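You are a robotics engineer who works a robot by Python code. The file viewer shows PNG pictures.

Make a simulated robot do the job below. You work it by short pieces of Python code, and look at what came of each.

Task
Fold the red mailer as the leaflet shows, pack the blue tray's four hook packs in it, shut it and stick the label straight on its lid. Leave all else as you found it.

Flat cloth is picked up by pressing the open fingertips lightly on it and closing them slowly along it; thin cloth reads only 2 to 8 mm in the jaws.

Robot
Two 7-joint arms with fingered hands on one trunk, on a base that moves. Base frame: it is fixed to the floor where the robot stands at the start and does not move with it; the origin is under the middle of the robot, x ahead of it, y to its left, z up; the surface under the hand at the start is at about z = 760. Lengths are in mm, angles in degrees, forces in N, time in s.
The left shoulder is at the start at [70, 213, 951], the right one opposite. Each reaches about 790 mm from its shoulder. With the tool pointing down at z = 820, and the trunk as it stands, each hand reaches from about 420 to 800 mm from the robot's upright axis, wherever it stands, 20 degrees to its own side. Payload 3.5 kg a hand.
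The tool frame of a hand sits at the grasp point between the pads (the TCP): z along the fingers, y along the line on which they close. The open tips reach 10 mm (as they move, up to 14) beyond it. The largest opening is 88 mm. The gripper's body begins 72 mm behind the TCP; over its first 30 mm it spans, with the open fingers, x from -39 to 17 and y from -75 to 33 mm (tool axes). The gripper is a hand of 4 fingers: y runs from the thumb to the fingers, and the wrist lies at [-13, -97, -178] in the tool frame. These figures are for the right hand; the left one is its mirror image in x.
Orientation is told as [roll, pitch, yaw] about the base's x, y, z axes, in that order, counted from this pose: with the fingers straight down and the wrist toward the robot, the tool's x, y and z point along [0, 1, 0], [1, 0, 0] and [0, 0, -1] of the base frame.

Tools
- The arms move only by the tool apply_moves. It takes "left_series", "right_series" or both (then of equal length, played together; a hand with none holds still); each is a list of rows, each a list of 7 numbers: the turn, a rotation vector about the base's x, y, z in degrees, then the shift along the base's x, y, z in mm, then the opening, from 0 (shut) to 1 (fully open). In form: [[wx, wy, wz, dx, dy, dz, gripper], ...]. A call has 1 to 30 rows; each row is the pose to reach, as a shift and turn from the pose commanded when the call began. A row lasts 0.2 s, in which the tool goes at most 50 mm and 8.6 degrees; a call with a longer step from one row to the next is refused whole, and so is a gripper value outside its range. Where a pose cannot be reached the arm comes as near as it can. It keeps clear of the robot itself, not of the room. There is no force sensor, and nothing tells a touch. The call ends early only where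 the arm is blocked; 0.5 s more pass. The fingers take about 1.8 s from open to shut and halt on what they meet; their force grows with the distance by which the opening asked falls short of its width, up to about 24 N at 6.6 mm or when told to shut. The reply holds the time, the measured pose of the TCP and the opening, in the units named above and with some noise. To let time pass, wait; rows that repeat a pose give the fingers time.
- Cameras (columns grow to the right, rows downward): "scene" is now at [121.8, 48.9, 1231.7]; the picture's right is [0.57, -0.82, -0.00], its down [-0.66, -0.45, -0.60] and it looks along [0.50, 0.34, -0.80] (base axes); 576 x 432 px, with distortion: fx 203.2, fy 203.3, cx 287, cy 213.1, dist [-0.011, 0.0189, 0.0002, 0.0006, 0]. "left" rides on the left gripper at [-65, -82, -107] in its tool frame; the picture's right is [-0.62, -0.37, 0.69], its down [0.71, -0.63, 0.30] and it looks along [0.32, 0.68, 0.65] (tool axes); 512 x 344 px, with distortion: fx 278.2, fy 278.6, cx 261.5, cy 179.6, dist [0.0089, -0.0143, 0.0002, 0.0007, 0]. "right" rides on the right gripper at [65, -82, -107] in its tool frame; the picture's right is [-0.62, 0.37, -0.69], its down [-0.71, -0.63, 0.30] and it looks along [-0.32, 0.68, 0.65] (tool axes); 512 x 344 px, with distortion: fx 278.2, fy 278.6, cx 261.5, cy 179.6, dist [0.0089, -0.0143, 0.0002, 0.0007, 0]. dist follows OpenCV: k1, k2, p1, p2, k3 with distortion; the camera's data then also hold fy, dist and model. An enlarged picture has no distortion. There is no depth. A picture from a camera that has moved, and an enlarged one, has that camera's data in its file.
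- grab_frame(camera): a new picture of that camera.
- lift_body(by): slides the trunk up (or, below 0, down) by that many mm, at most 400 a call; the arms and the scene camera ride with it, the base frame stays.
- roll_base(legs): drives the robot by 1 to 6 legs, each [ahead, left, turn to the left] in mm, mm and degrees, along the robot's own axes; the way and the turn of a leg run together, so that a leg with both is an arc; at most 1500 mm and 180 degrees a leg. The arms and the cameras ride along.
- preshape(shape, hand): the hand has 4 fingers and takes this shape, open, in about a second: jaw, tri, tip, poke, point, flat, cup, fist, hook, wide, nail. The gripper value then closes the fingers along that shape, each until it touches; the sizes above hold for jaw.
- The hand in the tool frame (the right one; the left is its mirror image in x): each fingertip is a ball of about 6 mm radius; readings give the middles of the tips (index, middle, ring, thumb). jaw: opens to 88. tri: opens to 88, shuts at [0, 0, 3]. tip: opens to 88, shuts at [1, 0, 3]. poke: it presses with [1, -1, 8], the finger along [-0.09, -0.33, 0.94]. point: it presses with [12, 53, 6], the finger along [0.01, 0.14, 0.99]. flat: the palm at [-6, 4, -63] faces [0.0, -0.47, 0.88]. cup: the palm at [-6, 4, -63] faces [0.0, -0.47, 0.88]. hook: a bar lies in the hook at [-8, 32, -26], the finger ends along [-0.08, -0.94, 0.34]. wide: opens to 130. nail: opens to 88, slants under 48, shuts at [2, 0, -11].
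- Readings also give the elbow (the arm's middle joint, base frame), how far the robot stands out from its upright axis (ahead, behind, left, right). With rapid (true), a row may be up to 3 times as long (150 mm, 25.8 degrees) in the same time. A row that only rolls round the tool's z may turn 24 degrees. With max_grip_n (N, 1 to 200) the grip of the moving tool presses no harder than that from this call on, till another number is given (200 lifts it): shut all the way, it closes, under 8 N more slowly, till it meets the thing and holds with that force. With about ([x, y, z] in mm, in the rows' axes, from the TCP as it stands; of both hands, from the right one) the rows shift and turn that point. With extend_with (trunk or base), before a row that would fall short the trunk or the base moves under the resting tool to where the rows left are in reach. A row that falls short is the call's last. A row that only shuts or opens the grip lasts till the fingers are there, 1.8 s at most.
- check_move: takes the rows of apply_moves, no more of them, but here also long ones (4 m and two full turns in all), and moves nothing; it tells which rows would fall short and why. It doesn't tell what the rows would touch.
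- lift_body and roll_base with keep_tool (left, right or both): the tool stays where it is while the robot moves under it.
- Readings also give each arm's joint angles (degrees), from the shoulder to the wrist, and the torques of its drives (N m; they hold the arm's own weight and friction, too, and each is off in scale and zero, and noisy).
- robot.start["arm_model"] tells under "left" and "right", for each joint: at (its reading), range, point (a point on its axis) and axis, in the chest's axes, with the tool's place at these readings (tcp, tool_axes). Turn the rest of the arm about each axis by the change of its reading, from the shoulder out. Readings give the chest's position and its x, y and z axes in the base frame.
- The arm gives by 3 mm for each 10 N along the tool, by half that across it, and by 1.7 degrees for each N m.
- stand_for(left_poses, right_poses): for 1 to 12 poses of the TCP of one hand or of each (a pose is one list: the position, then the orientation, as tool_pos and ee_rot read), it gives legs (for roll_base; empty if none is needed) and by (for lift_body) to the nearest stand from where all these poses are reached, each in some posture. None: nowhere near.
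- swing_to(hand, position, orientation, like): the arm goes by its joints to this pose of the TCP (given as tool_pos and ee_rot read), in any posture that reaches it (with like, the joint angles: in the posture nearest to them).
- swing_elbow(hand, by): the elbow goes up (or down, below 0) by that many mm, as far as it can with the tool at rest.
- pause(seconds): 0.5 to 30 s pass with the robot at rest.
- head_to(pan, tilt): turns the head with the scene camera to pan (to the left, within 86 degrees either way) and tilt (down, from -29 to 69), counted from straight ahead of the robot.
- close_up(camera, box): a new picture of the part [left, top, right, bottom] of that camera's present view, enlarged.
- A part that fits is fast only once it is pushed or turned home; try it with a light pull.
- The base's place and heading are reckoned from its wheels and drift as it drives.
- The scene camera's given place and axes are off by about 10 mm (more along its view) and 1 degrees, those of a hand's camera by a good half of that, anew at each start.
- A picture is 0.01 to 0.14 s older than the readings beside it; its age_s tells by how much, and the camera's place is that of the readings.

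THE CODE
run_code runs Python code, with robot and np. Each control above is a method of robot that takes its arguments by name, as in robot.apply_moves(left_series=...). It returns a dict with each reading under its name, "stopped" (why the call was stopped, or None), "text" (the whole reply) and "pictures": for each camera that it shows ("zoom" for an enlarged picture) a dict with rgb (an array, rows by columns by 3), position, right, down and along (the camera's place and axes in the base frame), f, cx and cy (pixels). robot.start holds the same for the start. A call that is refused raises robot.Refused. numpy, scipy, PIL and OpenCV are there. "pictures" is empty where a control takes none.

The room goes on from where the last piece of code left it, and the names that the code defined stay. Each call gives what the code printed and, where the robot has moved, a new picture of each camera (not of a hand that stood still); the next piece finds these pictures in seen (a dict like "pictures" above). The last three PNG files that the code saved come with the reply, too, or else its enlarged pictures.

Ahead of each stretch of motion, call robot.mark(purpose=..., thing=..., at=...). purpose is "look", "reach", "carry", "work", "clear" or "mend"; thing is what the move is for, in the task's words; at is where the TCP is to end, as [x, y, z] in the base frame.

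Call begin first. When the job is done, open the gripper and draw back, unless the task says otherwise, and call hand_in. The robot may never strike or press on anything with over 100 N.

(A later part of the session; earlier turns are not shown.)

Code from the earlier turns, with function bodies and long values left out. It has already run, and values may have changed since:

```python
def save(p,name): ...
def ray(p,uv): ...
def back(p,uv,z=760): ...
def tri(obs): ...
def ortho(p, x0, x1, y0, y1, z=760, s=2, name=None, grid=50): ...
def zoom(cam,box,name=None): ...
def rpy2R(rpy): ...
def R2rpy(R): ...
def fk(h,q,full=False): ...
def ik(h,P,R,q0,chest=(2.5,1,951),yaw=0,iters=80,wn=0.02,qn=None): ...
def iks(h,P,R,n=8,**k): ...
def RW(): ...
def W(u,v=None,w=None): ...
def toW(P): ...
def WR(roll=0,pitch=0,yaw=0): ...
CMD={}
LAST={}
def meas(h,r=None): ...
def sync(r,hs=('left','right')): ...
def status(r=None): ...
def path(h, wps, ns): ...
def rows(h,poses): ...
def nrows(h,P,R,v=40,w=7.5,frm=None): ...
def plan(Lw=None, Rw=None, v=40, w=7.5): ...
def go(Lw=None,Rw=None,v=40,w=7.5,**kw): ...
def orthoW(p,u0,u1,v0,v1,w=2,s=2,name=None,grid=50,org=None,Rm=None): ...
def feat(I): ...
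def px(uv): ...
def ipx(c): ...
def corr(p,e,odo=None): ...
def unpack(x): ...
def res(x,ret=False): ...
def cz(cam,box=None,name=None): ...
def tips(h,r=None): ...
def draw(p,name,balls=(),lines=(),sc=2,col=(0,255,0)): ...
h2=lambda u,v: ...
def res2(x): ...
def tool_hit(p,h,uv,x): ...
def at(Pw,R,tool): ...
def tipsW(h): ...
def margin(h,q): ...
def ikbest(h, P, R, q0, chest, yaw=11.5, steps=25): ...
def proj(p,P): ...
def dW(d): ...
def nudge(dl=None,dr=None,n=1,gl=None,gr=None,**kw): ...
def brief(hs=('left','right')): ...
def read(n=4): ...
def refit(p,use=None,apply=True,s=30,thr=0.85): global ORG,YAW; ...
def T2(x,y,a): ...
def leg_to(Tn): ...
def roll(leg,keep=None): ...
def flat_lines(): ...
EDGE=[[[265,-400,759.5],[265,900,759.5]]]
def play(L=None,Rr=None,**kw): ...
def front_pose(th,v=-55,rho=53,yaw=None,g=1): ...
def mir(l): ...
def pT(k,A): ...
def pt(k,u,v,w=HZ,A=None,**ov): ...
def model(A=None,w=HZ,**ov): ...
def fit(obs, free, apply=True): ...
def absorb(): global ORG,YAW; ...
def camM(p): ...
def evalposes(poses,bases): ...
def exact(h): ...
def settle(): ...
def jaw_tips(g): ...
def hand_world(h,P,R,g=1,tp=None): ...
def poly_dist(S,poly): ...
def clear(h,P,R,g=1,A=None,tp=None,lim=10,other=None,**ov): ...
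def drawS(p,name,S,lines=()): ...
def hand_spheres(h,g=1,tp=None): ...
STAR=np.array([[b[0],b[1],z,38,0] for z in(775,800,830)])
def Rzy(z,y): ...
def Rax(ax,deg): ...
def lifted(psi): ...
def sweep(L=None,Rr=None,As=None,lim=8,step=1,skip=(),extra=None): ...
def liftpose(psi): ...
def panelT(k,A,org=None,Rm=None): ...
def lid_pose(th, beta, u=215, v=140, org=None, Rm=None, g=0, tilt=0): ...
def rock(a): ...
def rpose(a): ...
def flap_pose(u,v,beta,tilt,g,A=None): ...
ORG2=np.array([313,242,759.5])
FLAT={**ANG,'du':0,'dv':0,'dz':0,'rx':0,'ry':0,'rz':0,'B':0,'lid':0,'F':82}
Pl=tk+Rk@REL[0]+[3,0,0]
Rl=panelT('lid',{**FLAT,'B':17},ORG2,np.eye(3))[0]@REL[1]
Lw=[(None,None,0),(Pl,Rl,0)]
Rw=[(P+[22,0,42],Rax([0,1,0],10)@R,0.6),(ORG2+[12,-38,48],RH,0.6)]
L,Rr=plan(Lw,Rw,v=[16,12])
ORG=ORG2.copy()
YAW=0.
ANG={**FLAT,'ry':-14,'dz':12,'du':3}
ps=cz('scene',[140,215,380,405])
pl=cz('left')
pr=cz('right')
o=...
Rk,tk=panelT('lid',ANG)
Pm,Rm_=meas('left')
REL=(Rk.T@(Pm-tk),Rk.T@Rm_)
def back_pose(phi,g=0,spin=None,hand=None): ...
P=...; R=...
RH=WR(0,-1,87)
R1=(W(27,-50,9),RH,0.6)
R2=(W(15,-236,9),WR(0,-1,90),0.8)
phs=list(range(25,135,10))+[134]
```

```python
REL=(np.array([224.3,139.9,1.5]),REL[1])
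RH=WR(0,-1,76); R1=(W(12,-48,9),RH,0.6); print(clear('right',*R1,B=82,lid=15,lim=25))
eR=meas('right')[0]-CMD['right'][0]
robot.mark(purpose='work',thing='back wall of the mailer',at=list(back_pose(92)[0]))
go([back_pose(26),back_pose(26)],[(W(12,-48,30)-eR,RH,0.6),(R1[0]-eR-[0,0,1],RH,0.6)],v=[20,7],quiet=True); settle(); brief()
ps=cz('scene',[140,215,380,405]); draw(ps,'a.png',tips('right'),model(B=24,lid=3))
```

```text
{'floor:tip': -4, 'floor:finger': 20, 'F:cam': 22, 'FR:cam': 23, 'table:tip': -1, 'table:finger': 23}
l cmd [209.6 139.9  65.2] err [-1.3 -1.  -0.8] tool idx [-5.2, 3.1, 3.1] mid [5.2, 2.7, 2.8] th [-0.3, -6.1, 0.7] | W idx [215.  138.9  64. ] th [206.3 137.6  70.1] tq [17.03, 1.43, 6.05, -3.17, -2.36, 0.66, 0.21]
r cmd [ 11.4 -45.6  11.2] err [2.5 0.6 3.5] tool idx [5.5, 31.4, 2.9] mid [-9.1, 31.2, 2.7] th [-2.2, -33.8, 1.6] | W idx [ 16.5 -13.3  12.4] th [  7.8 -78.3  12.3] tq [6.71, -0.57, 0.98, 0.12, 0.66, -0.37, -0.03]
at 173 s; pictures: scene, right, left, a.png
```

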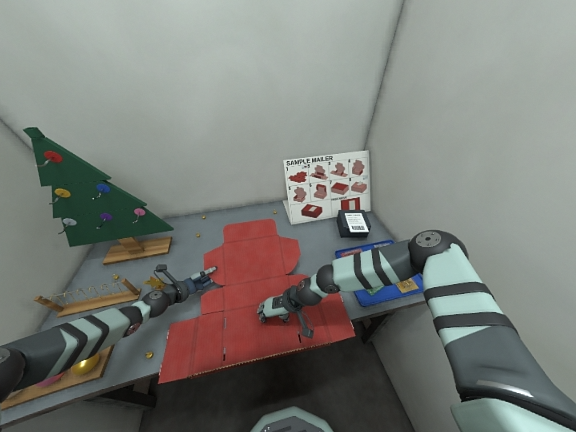

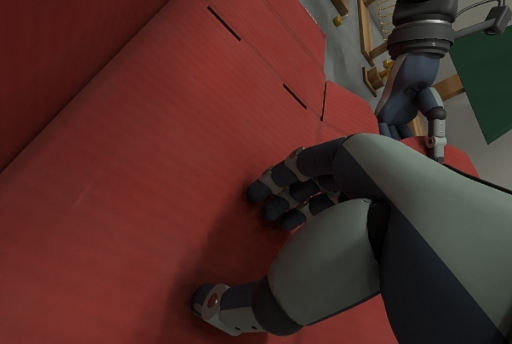

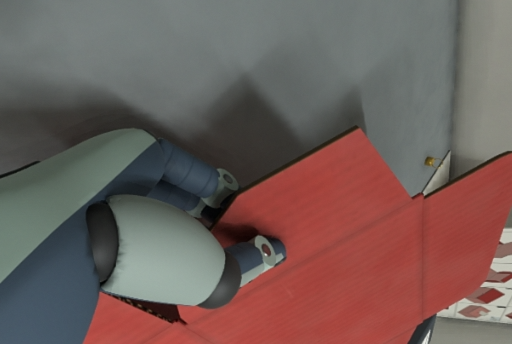

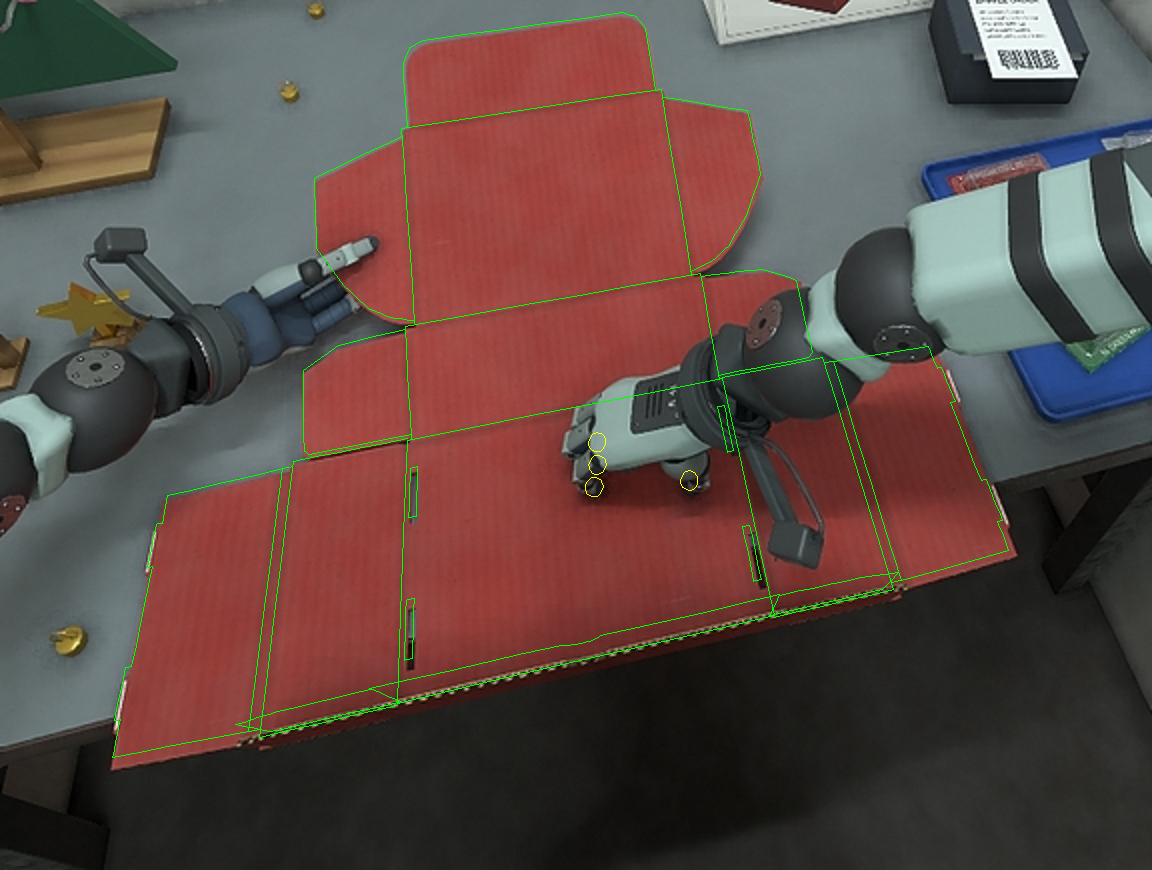

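```python
pl=cz('left'); pr=cz('right'); ANG.update(B=22,lid=3)
o=[(ps,(315,180),'LL',(282,177.5)),(ps,(748,112),'LR',(282,-177.5)),(ps,(761,173),'LR',(227,-177.5)),(ps,(166,495),'IL',(73,280.5)),(ps,(111,769),'IL',(-73,280.5)),(ps,(1017,556),'IR',(-73,-280.5)),(ps,(303,373),'BL',(140,189.5)),(ps,(239,744),'FL',(-141,189.5)),(ps,(902,588),'FR',(-141,-189.5)),(ps,(402,129),'lid',(312,107.5)),(ps,(662,91),'lid',(312,-107.5)),(ps,(413,523),'floor',(25,111.5,3)),(ps,(411,668),'floor',(-58,111.5,3)),
(pl,(714,254),'LL',(282,177.5)),(pr,(417,14),'floor',(-58,111.5,3)),(pr,(481,79),'floor',(-25,111.5,3)),(pr,(567,167),'floor',(25,111.5,3)),(pr,(611,214),'floor',(58,111.5,3))]
fit(o,['du','dv','dz','rx','ry','rz','B','lid','F','LL']); status()
```

```text
{'du': -5.0, 'dv': -1.3, 'dz': 3.9, 'rx': -0.3, 'ry': -2.9, 'rz': 0.0, 'B': 18.4, 'lid': 3.7, 'F': 83.1, 'LL': 3.1} res mm [-1.  -0.6  1.2 -0.7  1.4  1.6 -1.1  4.1  2.2 -1.  -2.   0.8 -0.4 -0.5
 -2.  -0.1  2.2 -0.8  0.8  1.   0.1 -0.7 -0.  -0.6 -0.6  0.3 -0.8  0.2
  0.3  0.3  1.1  1.   0.4  0.   2.2  0.7]
t 172.7 stopped None chest [-103.8, 252.5, 1162.6]
left W [208.2 138.9  64.4] rpy [-101.7   65.    16.9] err [-1.3 -1.  -0.8] [0.3 0.1 0.1] w 1.0 jaw 
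   q [80.2, 37.7, 42.1, 72.3, -26.3, -7.8, 65.1] tq [17.03, 1.43, 6.05, -3.17, -2.36, 0.66, 0.21] 
   tips [[-5.2, 3.1, 3.1], [5.2, 2.7, 2.8], [23.2, 3.4, 0.2], [-0.3, -6.1, 0.7]] elb [208.6, 622.3, 1098.8]
right W [ 14.  -45.1  14.7] rpy [-0.8 -1.3 75.7] err [2.5 0.6 3.5] [ 0.1 -0.8 -0.3] w 51.7 jaw 
   q [89.5, 31.1, 52.4, 105.2, 14.7, 6.0, -99.4] tq [6.71, -0.57, 0.98, 0.12, 0.66, -0.37, -0.03] 
   tips [[5.5, 31.4, 2.9], [-9.1, 31.2, 2.7], [-23.2, 33.1, -0.4], [-2.2, -33.8, 1.6]] elb [219.0, -102.6, 1143.8]
at 173 s; pictures: none, as the robot has not moved
```

```python
ANG['du']+=1.5; absorb(); ANG.update(dz=0,rx=0,ry=0,B=0,lid=0,LL=0)
phs=[29,34,40,46,52,58,64,70,76,82,88,92]
P,R,g=CMD['right']
play([back_pose(p) for p in phs],[(P+[0,0,-2-2*(i>0)],R,g) for i in range(len(phs))],quiet=True); settle(); brief()
pl=cz('left');ps=cz('scene',[140,205,380,405]); draw(ps,'a.png',tips('right'),model(B=83,lid=14,LL=8));
```

```text
l cmd [ 74.  139.9 145.4] err [2.1 0.2 2.2] tool idx [-5.2, 3.1, 3.1] mid [10.1, 2.2, 3.1] th [-1.1, -5.9, 1.3] | W idx [ 78.4 137.9 153.6] th [ 70.2 138.3 147.8] tq [8.85, 2.28, 1.87, 0.67, -0.16, -0.58, -0.24]
r cmd [ 14.9 -44.3   7.2] err [ 2.1 -0.5  6.2] tool idx [5.5, 31.4, 2.9] mid [-10.9, 30.2, 2.9] th [0.1, -33.4, 2.2] | W idx [ 19.4 -13.   10.6] th [  8.8 -77.2  10.9] tq [6.59, -1.27, 0.45, 0.13, 0.67, -0.24, 0.06]
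at 176 s; pictures: scene, left, a.png
```

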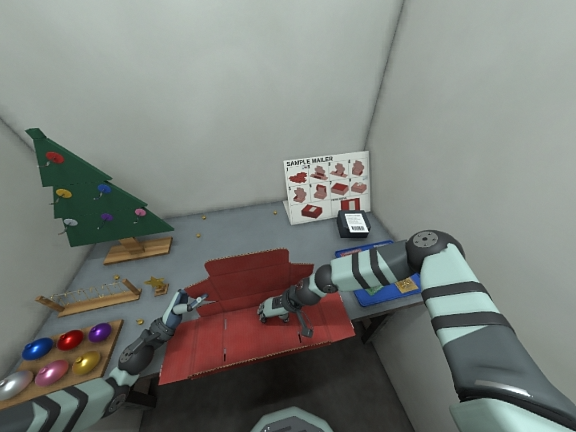

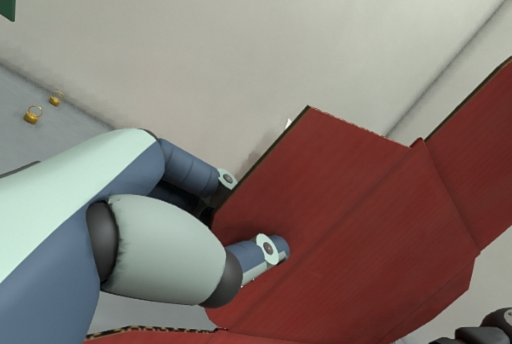

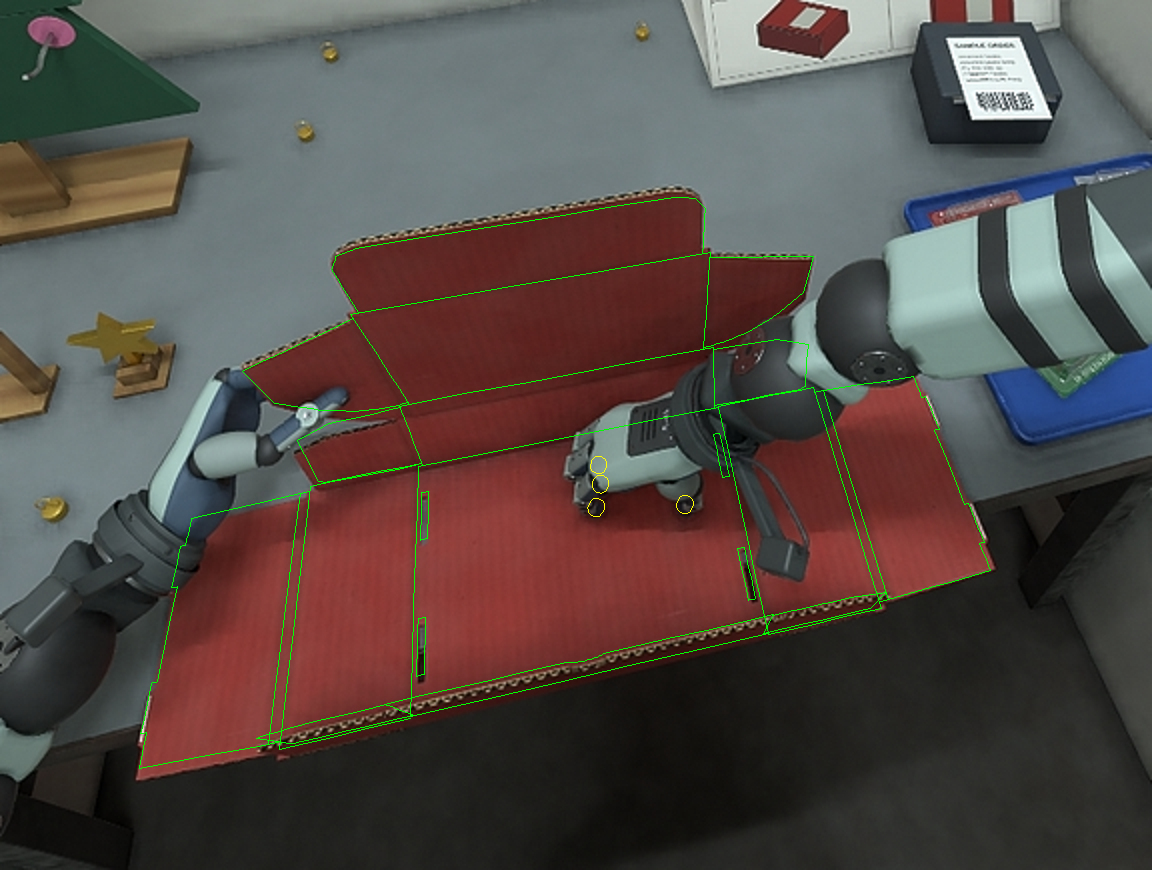

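```python
ANG.update(B=86,lid=8,LL=5)
o=[(ps,(243,368),'LL',(282,177.5)),(ps,(813,259),'LR',(282,-177.5)),(ps,(192,518),'IL',(73,280.5)),(ps,(136,779),'IL',(-73,280.5)),(ps,(995,569),'IR',(-73,-280.5)),(ps,(295,454),'BL',(140,189.5)),(ps,(259,751),'FL',(-141,189.5)),(ps,(349,315),'lid',(312,107.5)),(ps,(709,251),'lid',(312,-107.5)),(ps,(423,544),'floor',(25,111.5,3)),(ps,(421,681),'floor',(-58,111.5,3)),(pl,(616,211),'LL',(282,177.5)),(pl,(836,278),'lid',(312,107.5))]
fit(o,['du','dv','rz','ry','B','lid','F','LL']); absorb(); ANG['ry']=0
R2=(W(14,-240,9),WR(0,-1,90),0.6); P,R,g=CMD['right']
robot.mark(purpose='work',thing='back wall of the mailer',at=list(back_pose(56)[0]))
play([back_pose(p) for p in(86,79,72,65,59,56)],None,quiet=True)
Rw=[(P+[0,0,26],R,0.6),(W(10,-225,36),R2[1],0.6),(R2[0]+[0,0,14],R2[1],0.6)]
_,Rr=plan(None,Rw,v=[14,42,15]); sweep(None,Rr,dict(B=54,lid=2,LL=0),skip=('l ',))
robot.mark(purpose='reach',thing='right side panel',at=list(R2[0]))
play(None,Rr,quiet=True); settle(); brief(); print(LAST['r']['right_elbow'])
ps=cz('scene',[140,205,380,405]); draw(ps,'a.png',tips('right'),model(B=54,lid=2,LL=0));
```

```text
{'du': -2.0, 'dv': -0.3, 'rz': 0.3, 'ry': -0.8, 'B': 89.1, 'lid': 3.4, 'F': 81.3, 'LL': 3.5} res mm [-2.  -0.6  1.  -1.2 -2.2  5.2  3.2 -3.  -2.9  2.3 -0.1  0.2 -1.  -0.1
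  0.1 -0.2  0.8  0.1  1.  -0.9  0.4 -0.9  0.1  1.2 -0.4  1.9]
9 rows; closest (mm,row): {'r floor:tip': (7, 0)}
l cmd [159.6 139.9 121. ] err [ 2.1 -1.1 -0. ] tool idx [-5.2, 3.1, 3.1] mid [10.1, 1.7, 1.8] th [-0.6, -7.0, 1.2] | W idx [167.4 137.8 124.6] th [156.2 137.  125.1] tq [11.89, 2.22, 4.6, 0.11, -1.58, -0.13, -0.02]
r cmd [  14. -240.   23.] err [ 2.9 -0.4 -3.9] tool idx [5.5, 31.4, 2.9] mid [-10.1, 31.8, 3.6] th [0.1, -33.4, 2.2] | W idx [  11.5 -209.    16.9] th [  16.8 -273.8   16.2] tq [10.56, -1.24, 4.61, -0.94, -0.63, -0.39, 0.12]
[144.7, -188.5, 1171.8]
at 181 s; pictures: scene, right, left, a.png
```

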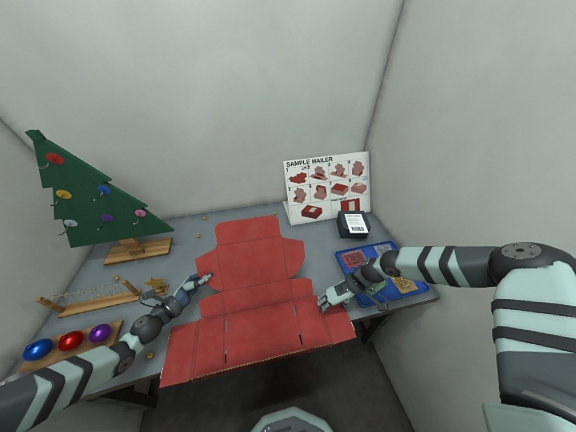

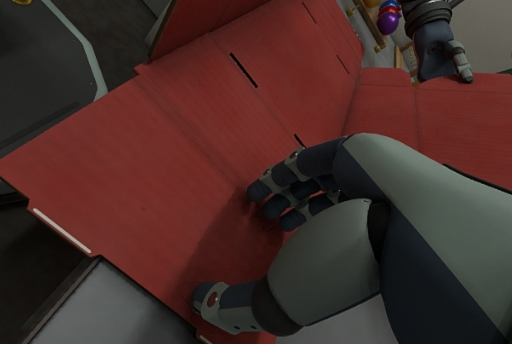

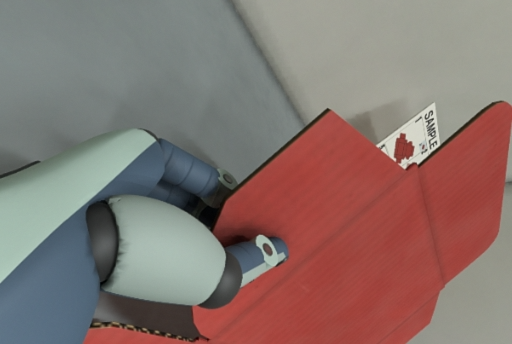

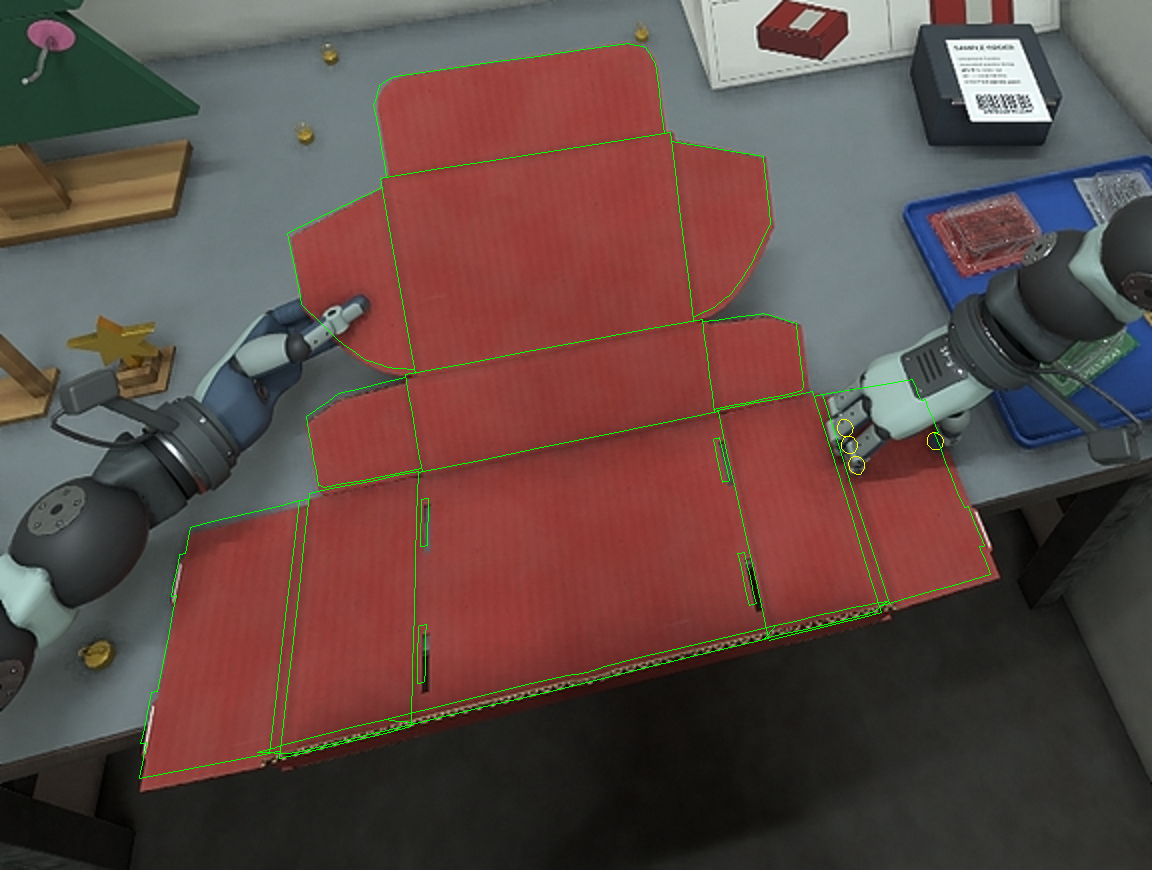

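```python
ANG.update(B=54,lid=2,LL=0)
o=[(ps,(287,238),'LL',(282,177.5)),(ps,(765,158),'LR',(282,-177.5)),(ps,(191,528),'IL',(73,280.5)),(ps,(139,791),'IL',(-73,280.5)),(ps,(1000,577),'IR',(-73,-280.5)),(ps,(306,421),'BL',(140,189.5)),(ps,(801,326),'BR',(140,-189.5)),(ps,(381,179),'lid',(312,107.5)),(ps,(673,134),'lid',(312,-107.5)),(ps,(425,551),'floor',(25,111.5,3)),(ps,(425,692),'floor',(-58,111.5,3)),(ps,(759,610),'floor',(-58,-111.5,3))]
fit(o,['du','dv','rz','ry','B','lid']); absorb(); ANG['ry']=0; print(ORG,YAW)
def bp(ph): return back_pose(ph,hand=np.interp(ph,[56,92,130],[57,94,124]),spin=np.interp(ph,[25,95,130],[0,22,42]))
eR=meas('right')[0]-CMD['right'][0]
R2=(W(20,-238,6.5)-eR,WR(0,-1,90),0.6)
print(clear('right',W(20,-238,12),R2[1],0.6,B=127,lid=4,lim=20),clear('left',*bp(129),B=126,lid=4,lim=20))
go(None,[(R2[0]+[0,0,10],R2[1],0.6),R2],v=[10,5],quiet=True); settle(); brief(['right'])
robot.mark(purpose='work',thing='back wall of the mailer',at=list(bp(129)[0]))
play([bp(p) for p in(60,66,73,80,87,94,100,106,112,118,123,127,129)],None,quiet=True); settle(); brief()
pl=cz('left');pr=cz('right');ps=cz('scene',[140,205,380,425]); draw(ps,'a.png',tips('right'),model(B=125,lid=4,LL=3)); draw(pr,'b.png',[],model(B=125,lid=4,LL=3));
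```

```text
{'du': -3.8, 'dv': -2.0, 'rz': 0.2, 'ry': -1.4, 'B': 53.7, 'lid': 0.5} res mm [ 0.8 -1.   1.  -0.3 -0.4  4.5  3.3 -2.4 -4.2  1.7  0.5  0.9 -0.9 -0.1
  0.2  1.3 -0.2  0.3  1.3  0.7 -0.1 -1.3 -1.6  0.2]
[293.87779952 251.10001583 759.5       ] -1.7407937652918002
{'BR:tip': 0, 'BR:finger': 0, 'SR:tip': 3, 'PR:tip': -1, 'IR:tip': -1, 'table:tip': 2} {'LL:tip': -5, 'LL:finger': 8, 'LL:palm': 16}
r cmd [  17.1 -237.6   10.4] err [2.2 0.9 3.3] tool idx [5.5, 31.4, 2.9] mid [-10.1, 31.8, 3.6] th [0.7, -32.7, 1.8] | W idx [  13.9 -205.2   11.3] th [  18.4 -269.3   11.3] tq [8.12, -1.08, 2.89, -1.31, -0.04, 0.49, -0.12]
l cmd [-11.6 139.9 113.4] err [-0.1 -1.   3.4] tool idx [-5.1, 2.4, 3.9] mid [7.9, 4.3, 2.6] th [0.8, -6.8, 0.7] | W idx [-12.3 134.1 121.6] th [-16.3 138.  111.7] tq [5.25, 5.58, 1.79, -0.06, 0.2, 0.78, -0.24]
r cmd [  17.1 -237.6   10.4] err [1.7 0.7 3.2] tool idx [5.1, 32.7, 3.0] mid [-10.1, 31.8, 3.6] th [0.6, -33.2, 3.0] | W idx [  13.9 -204.1   11. ] th [  18.  -270.    10.2] tq [8.6, -0.71, 2.68, -0.94, -0.3, 0.33, -0.15]
at 185 s; pictures: scene, right, left, a.png, b.png
```

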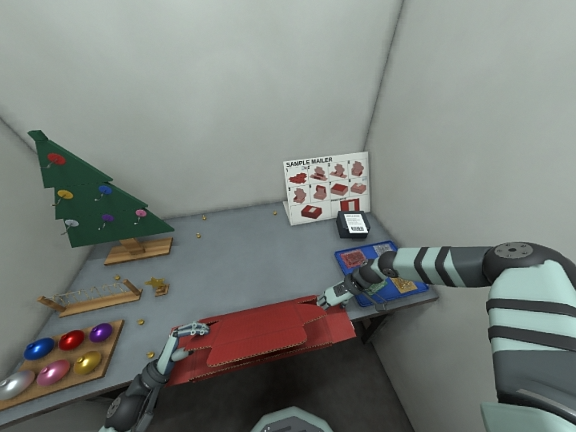

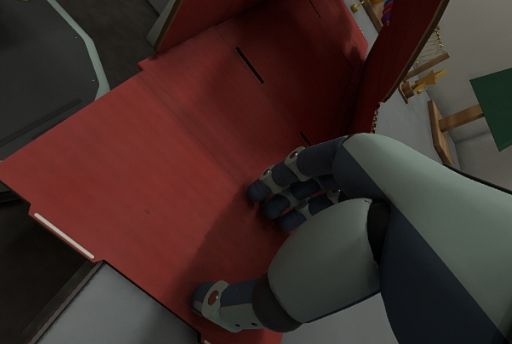

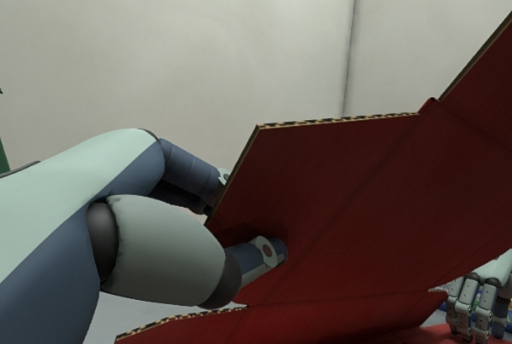

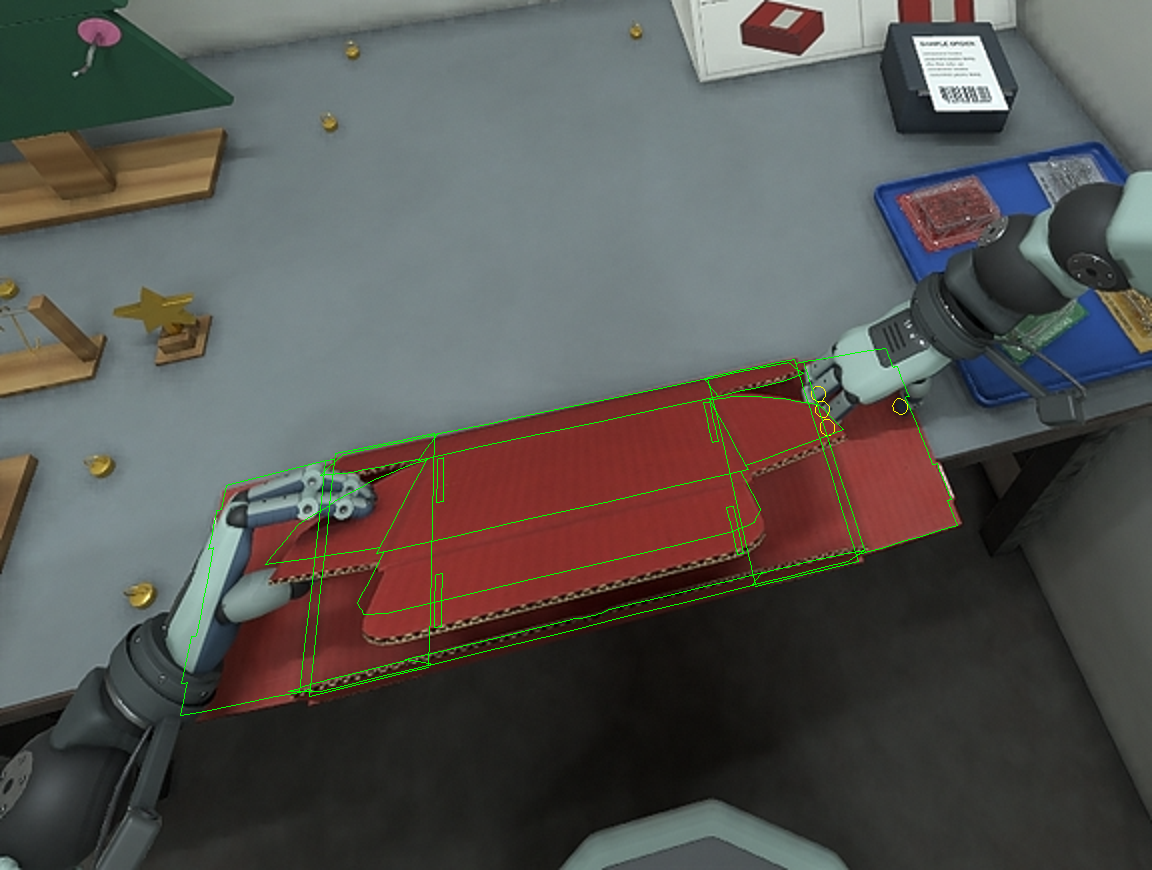

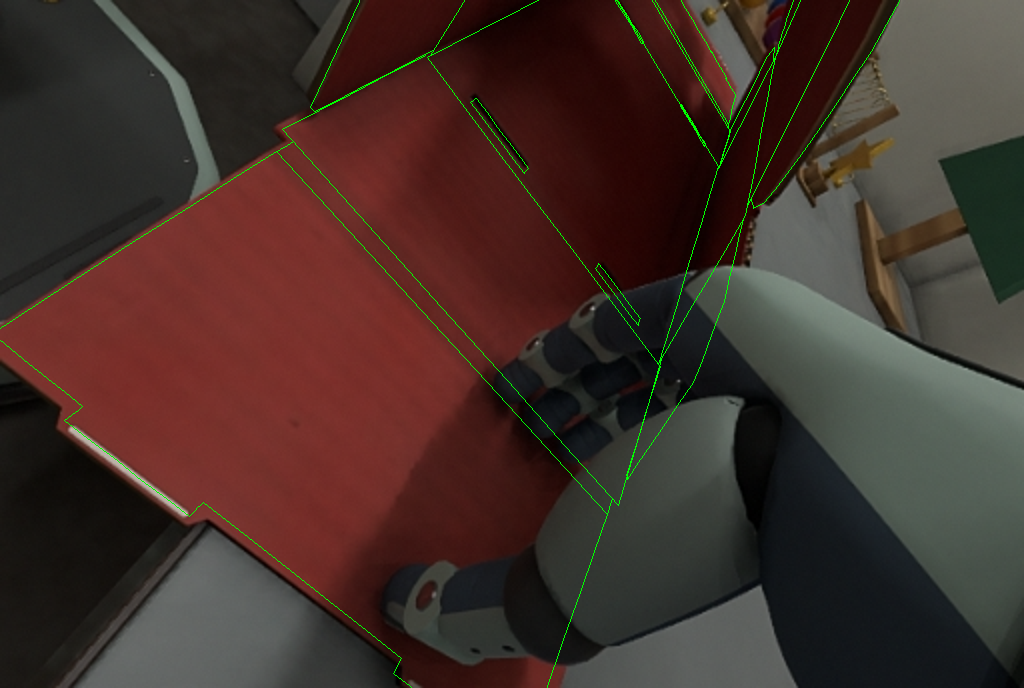

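```python
robot.mark(purpose='work',thing='back wall of the mailer',at=list(bp(89)[0]))
play([bp(p) for p in(123,116,109,102,95,89)],None,quiet=True)
RH=WR(0,-1,76); P,R,g=CMD['right']
Rw=[(P+[-6,0,26],R,0.6),(W(8,-55,36),RH,0.6),(W(10,-48,22),RH,0.6)]
_,Rr=plan(None,Rw,v=[14,42,15]); sweep(None,Rr,dict(B=90,lid=2,LL=0),skip=('l ',))
robot.mark(purpose='reach',thing='floor of the mailer',at=list(W(10,-48,9)))
play(None,Rr,quiet=True); settle(); brief(['right']); eR=meas('right')[0]-CMD['right'][0]
go(None,[(W(10,-48,8)-eR,RH,0.6)],v=5,quiet=True)
robot.mark(purpose='clear',thing='left lid flap',at=list(CMD['left'][0]))
play([(CMD['left'][0],CMD['left'][1],0.6)],None,quiet=True); settle(); brief()
pl=cz('left');pr=cz('right');ps=cz('scene',[140,205,380,425]); draw(ps,'a.png',tips('right'),model(B=89,lid=0,LL=0)); draw(pl,'b.png',[],model(B=89,lid=0,LL=0));draw(pr,'c.png',[],model(B=89,lid=0,LL=0));
```

```text
9 rows; closest (mm,row): {}
r cmd [ 10. -48.  22.] err [ 2.5  0.3 -2.4] tool idx [5.1, 32.7, 3.0] mid [-10.1, 31.8, 3.6] th [0.6, -33.2, 3.0] | W idx [ 15.5 -14.7  17.1] th [  3.9 -79.8  16.1] tq [11.47, 0.52, 5.08, 0.76, -0.95, -0.1, -0.03]
l cmd [ 81.5 139.9 145.5] err [0.3 0.1 2.5] tool idx [-4.7, 32.1, 3.5] mid [9.4, 31.9, 3.0] th [0.2, -34.5, 2.9] | W idx [113.3 140.2 156.5] th [ 47.9 133.9 144.5] tq [9.55, 4.29, 4.22, 1.89, -1.31, -0.2, -0.05]
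r cmd [  7.5 -48.3  10.4] err [ 3.8 -1.1  3. ] tool idx [5.1, 32.7, 3.0] mid [-10.1, 31.8, 3.6] th [-0.1, -32.8, 3.4] | W idx [ 14.3 -16.3  10.7] th [  3.4 -81.1   9.7] tq [8.95, -0.14, 2.88, 0.23, -0.07, -0.16, 0.0]
at 192 s; pictures: scene, right, left, a.png, b.png, c.png
```

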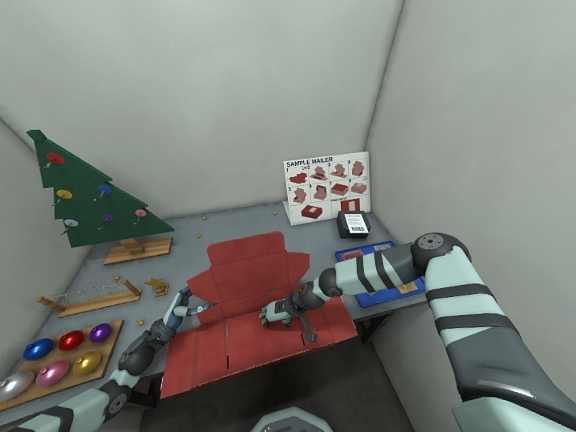

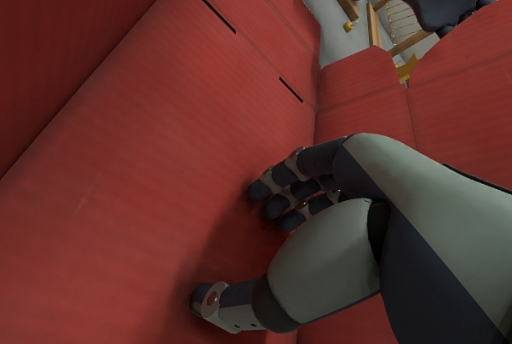

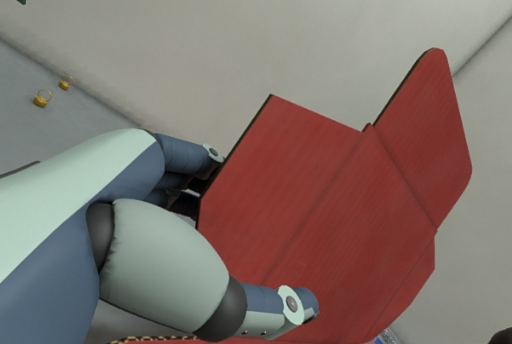

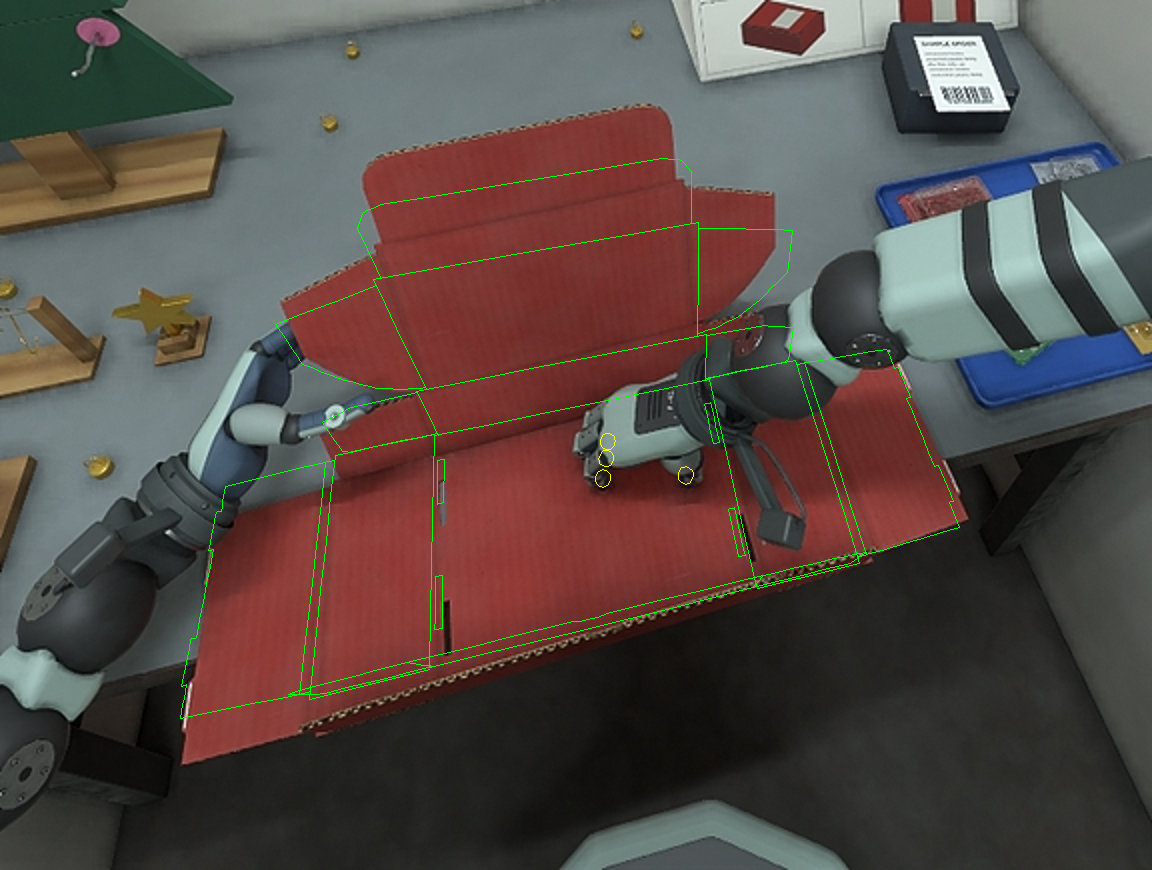

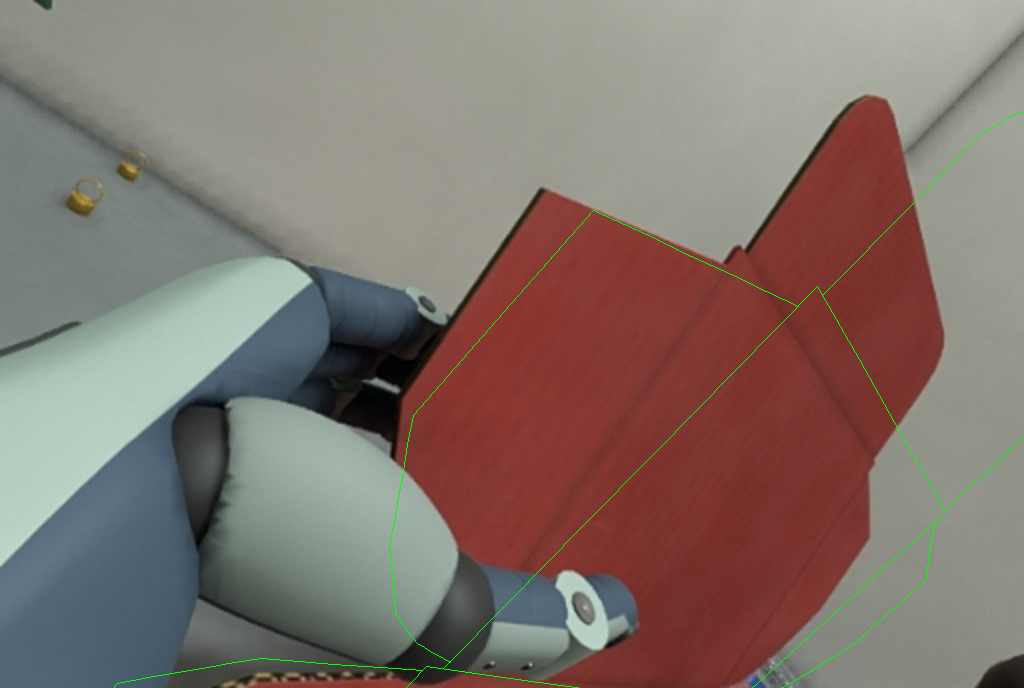

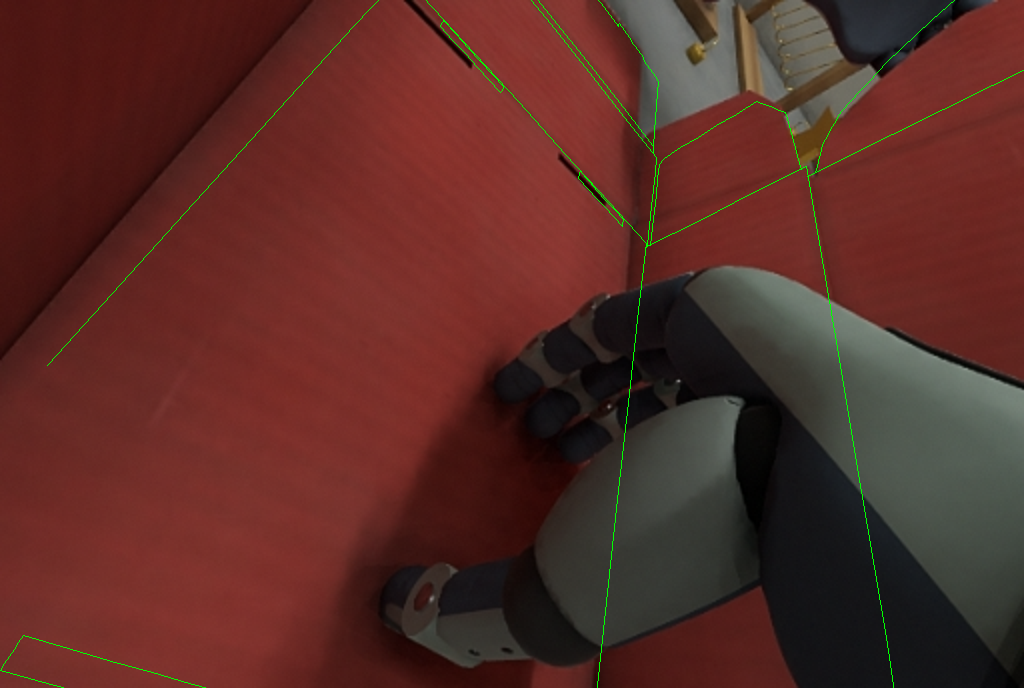

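```python
ANG.update(B=78,lid=0,LL=0)
o=[(ps,(280,303),'LL',(282,177.5)),(ps,(774,194),'LR',(282,-177.5)),(ps,(181,765),'IL',(-73,280.5)),(ps,(969,519),'IR',(-73,-280.5)),(ps,(374,247),'lid',(312,107.5)),(ps,(684,180),'lid',(312,-107.5)),(ps,(443,525),'floor',(25,111.5,3)),(ps,(448,653),'floor',(-58,111.5,3)),(ps,(446,601),'floor',(-25,111.5,3)),(ps,(299,729),'FL',(-141,189.5)),(ps,(878,548),'FR',(-141,-189.5)),
(pl,(542,188),'LL',(282,177.5)),(pl,(401,397),'LL',(227,177.5)),(pl,(737,246),'lid',(312,107.5)),(pr,(471,67),'floor',(-25,111.5,3)),(pr,(560,155),'floor',(25,111.5,3)),(pr,(749,91),'BL',(140,189.5))]
fit(o,['du','dv','rz','ry','B','lid','LL','F']); absorb(); print(ORG,YAW,tipsW('left').round(1),tipsW('right').round(1)); print(clear('left',*meas('left'),0.6,lim=15))
```

```text
{'du': -10.4, 'dv': -3.8, 'rz': 2.9, 'ry': -1.0, 'B': 76.0, 'lid': 1.9, 'LL': 1.3, 'F': 83.7} res mm [-1.3  0.4  0.5 -1.2  3.5 -1.4 -3.4  1.   0.4  0.2 -0.8  1.2  0.5  0.
  0.4  1.1  0.3 -1.1  0.5 -0.2 -1.3  0.7 -0.2  0.2 -1.4  0.2 -1.1  2.1
 -0.5 -0.7 -2.  -1.4 -0.2 -0.5]
[283.38071652 247.59616722 759.5       ] 1.1833821536071651 [[130.9 137.5 156.5]
 [132.3 136.1 142.5]
 [134.2 135.9 128.9]
 [ 65.3 134.6 144.5]] [[ 24.1 -13.8  10.7]
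 [ 38.3 -19.1  10.1]
 [ 49.6 -22.5  13.7]
 [  9.9 -77.9   9.7]]
{'LL:tip': 11, 'LL:finger': 10}
at 192 s; pictures: none, as the robot has not moved
```

```python
ANG['ry']=0
def bp(ph,g=0): return back_pose(ph,g=g,hand=np.interp(ph,[56,92,145],[57,94,134]),spin=np.interp(ph,[25,95,145],[0,22,50]))
robot.mark(purpose='mend',thing='back wall of the mailer',at=list(bp(77)[0]))
play([bp(84,0.5),bp(78,0.35),bp(77,0.2),bp(77,0)],None,quiet=True)
P,R,g=CMD['right']; R2R=WR(0,-1,90)
ORG=ORG+[22,-3,0]
Lw=[(None,None,0),bp(77),bp(77)]; Rw=[(P+[0,0,26],R,0.6),(W(6,-228,36),R2R,0.6),(W(14,-240,23),R2R,0.6)]
play(*plan(Lw,Rw,v=[14,40,15]),quiet=True); settle(); brief()
pl=cz('left');pr=cz('right');ps=cz('scene',[140,205,380,425]); draw(ps,'a.png',tips('right'),model()); draw(pr,'c.png',[],model());
```

```text
l cmd [111.4 139.9 141.8] err [ 0.  -2.6  0.4] tool idx [-6.0, 5.4, 3.2] mid [9.5, 2.4, 3.2] th [-0.5, -6.2, 2.2] | W idx [117.7 135.9 148. ] th [105.6 134.7 143.8] tq [9.85, 3.7, 4.92, 1.74, -1.48, -0.26, 0.02]
r cmd [  14. -240.   23.] err [ 1.  -2.2 -1.2] tool idx [5.1, 32.7, 3.0] mid [-10.1, 31.8, 3.6] th [0.0, -32.9, 2.4] | W idx [   9.9 -209.4   19.3] th [  14.9 -275.    18.9] tq [11.71, -1.59, 4.67, -1.25, -0.53, -0.32, 0.0]
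at 198 s; pictures: scene, right, left, a.png, c.png
```

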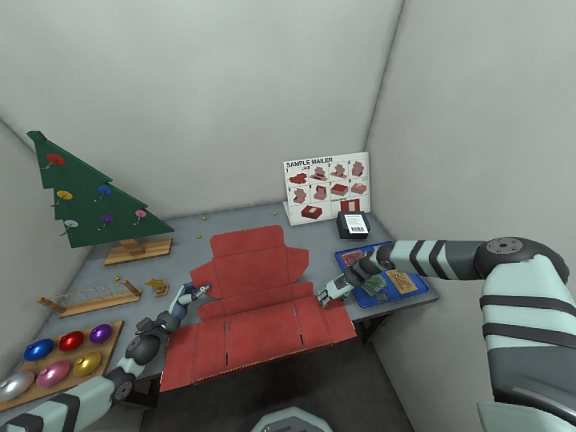

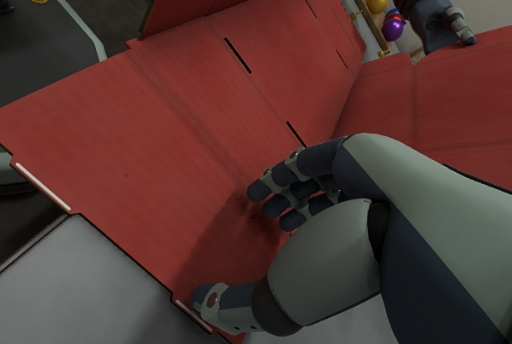

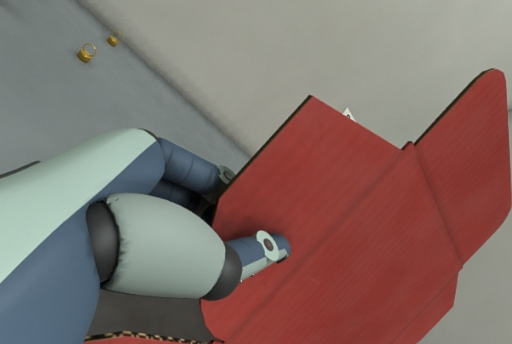

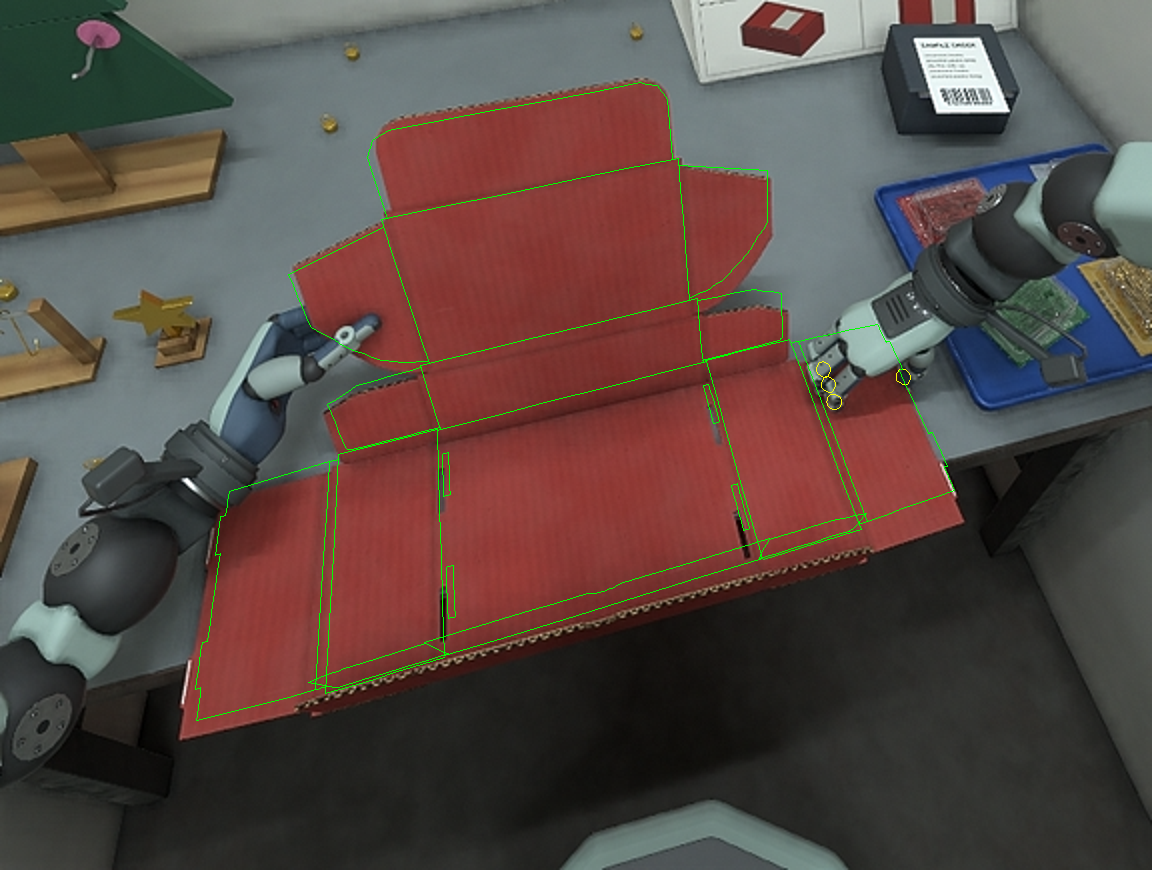

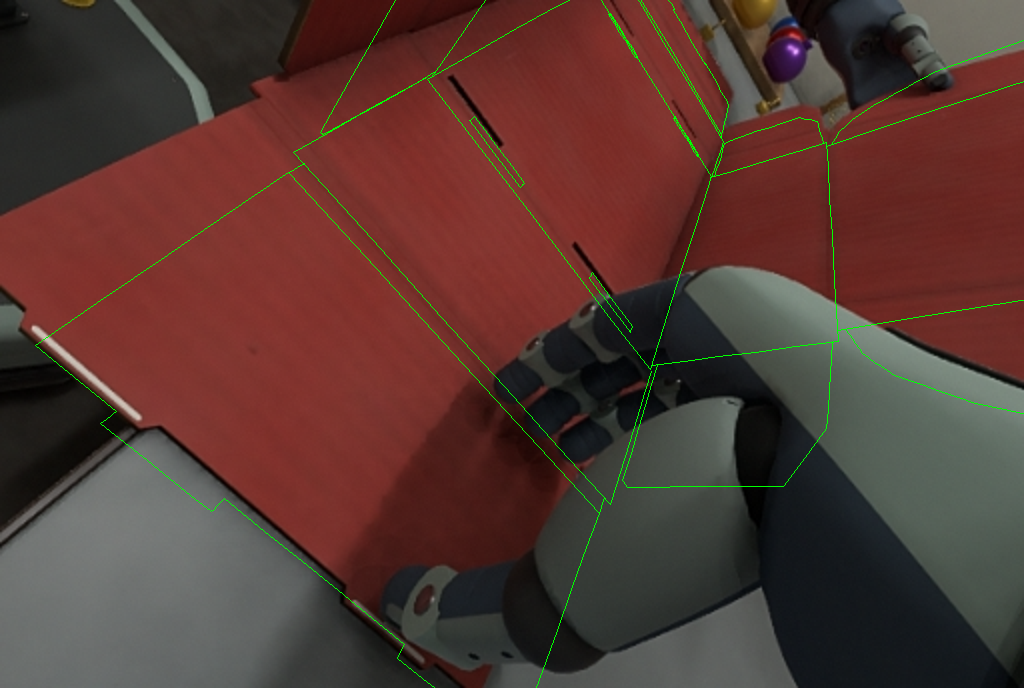

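```python
o=[(ps,(290,270),'LL',(282,177.5)),(ps,(770,177),'LR',(282,-177.5)),(ps,(179,740),'IL',(-73,280.5)),(ps,(964,521),'IR',(-73,-280.5)),(ps,(384,217),'lid',(312,107.5)),(ps,(681,158),'lid',(312,-107.5)),(ps,(442,512),'floor',(25,111.5,3)),(ps,(746,557),'floor',(-58,-111.5,3)),(ps,(738,512),'floor',(-25,-111.5,3)),(ps,(297,709),'FL',(-141,189.5)),(ps,(872,550),'FR',(-141,-189.5)),(ps,(324,414),'BL',(140,189.5)),(ps,(788,312),'BR',(140,-189.5)),
(pl,(618,191),'LL',(282,177.5)),(pl,(818,283),'lid',(312,107.5)),(pr,(451,76),'floor',(-58,-111.5,3)),(pr,(501,145),'floor',(-25,-111.5,3)),(pr,(575,244),'floor',(25,-111.5,3)),(pr,(251,84),'SR',(-80,-197,3))]
fit(o,['du','dv','dz','rz','ry','rx','B','lid','LL','F']); print(W(ANG['du'],ANG['dv'],0),YAW+ANG['rz'],toW(meas('left')[0]))
```

```text
{'du': -15.5, 'dv': 3.8, 'dz': 2.7, 'rz': -1.3, 'ry': -0.6, 'rx': 0.6, 'B': 73.6, 'lid': -2.0, 'LL': 0.9, 'F': 82.6} res mm [ 0.2 -0.8  0.5 -0.3  2.7 -0.  -2.   1.1 -0.  -1.8 -0.2  1.8  0.3  0.7
  1.5  0.1 -2.1 -2.  -1.1  0.7  0.4 -1.1 -0.4  0.3 -0.4 -0.3  1.   0.1
 -0.5  1.8 -0.4 -0.5  0.4 -0.3 -1.1 -2.2  1.7 -0.3]
[289.82413618 248.08775821 759.5       ] -0.09471557460361257 [111.42786634 137.348037   142.16741173]
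at 198 s; pictures: none, as the robot has not moved
```

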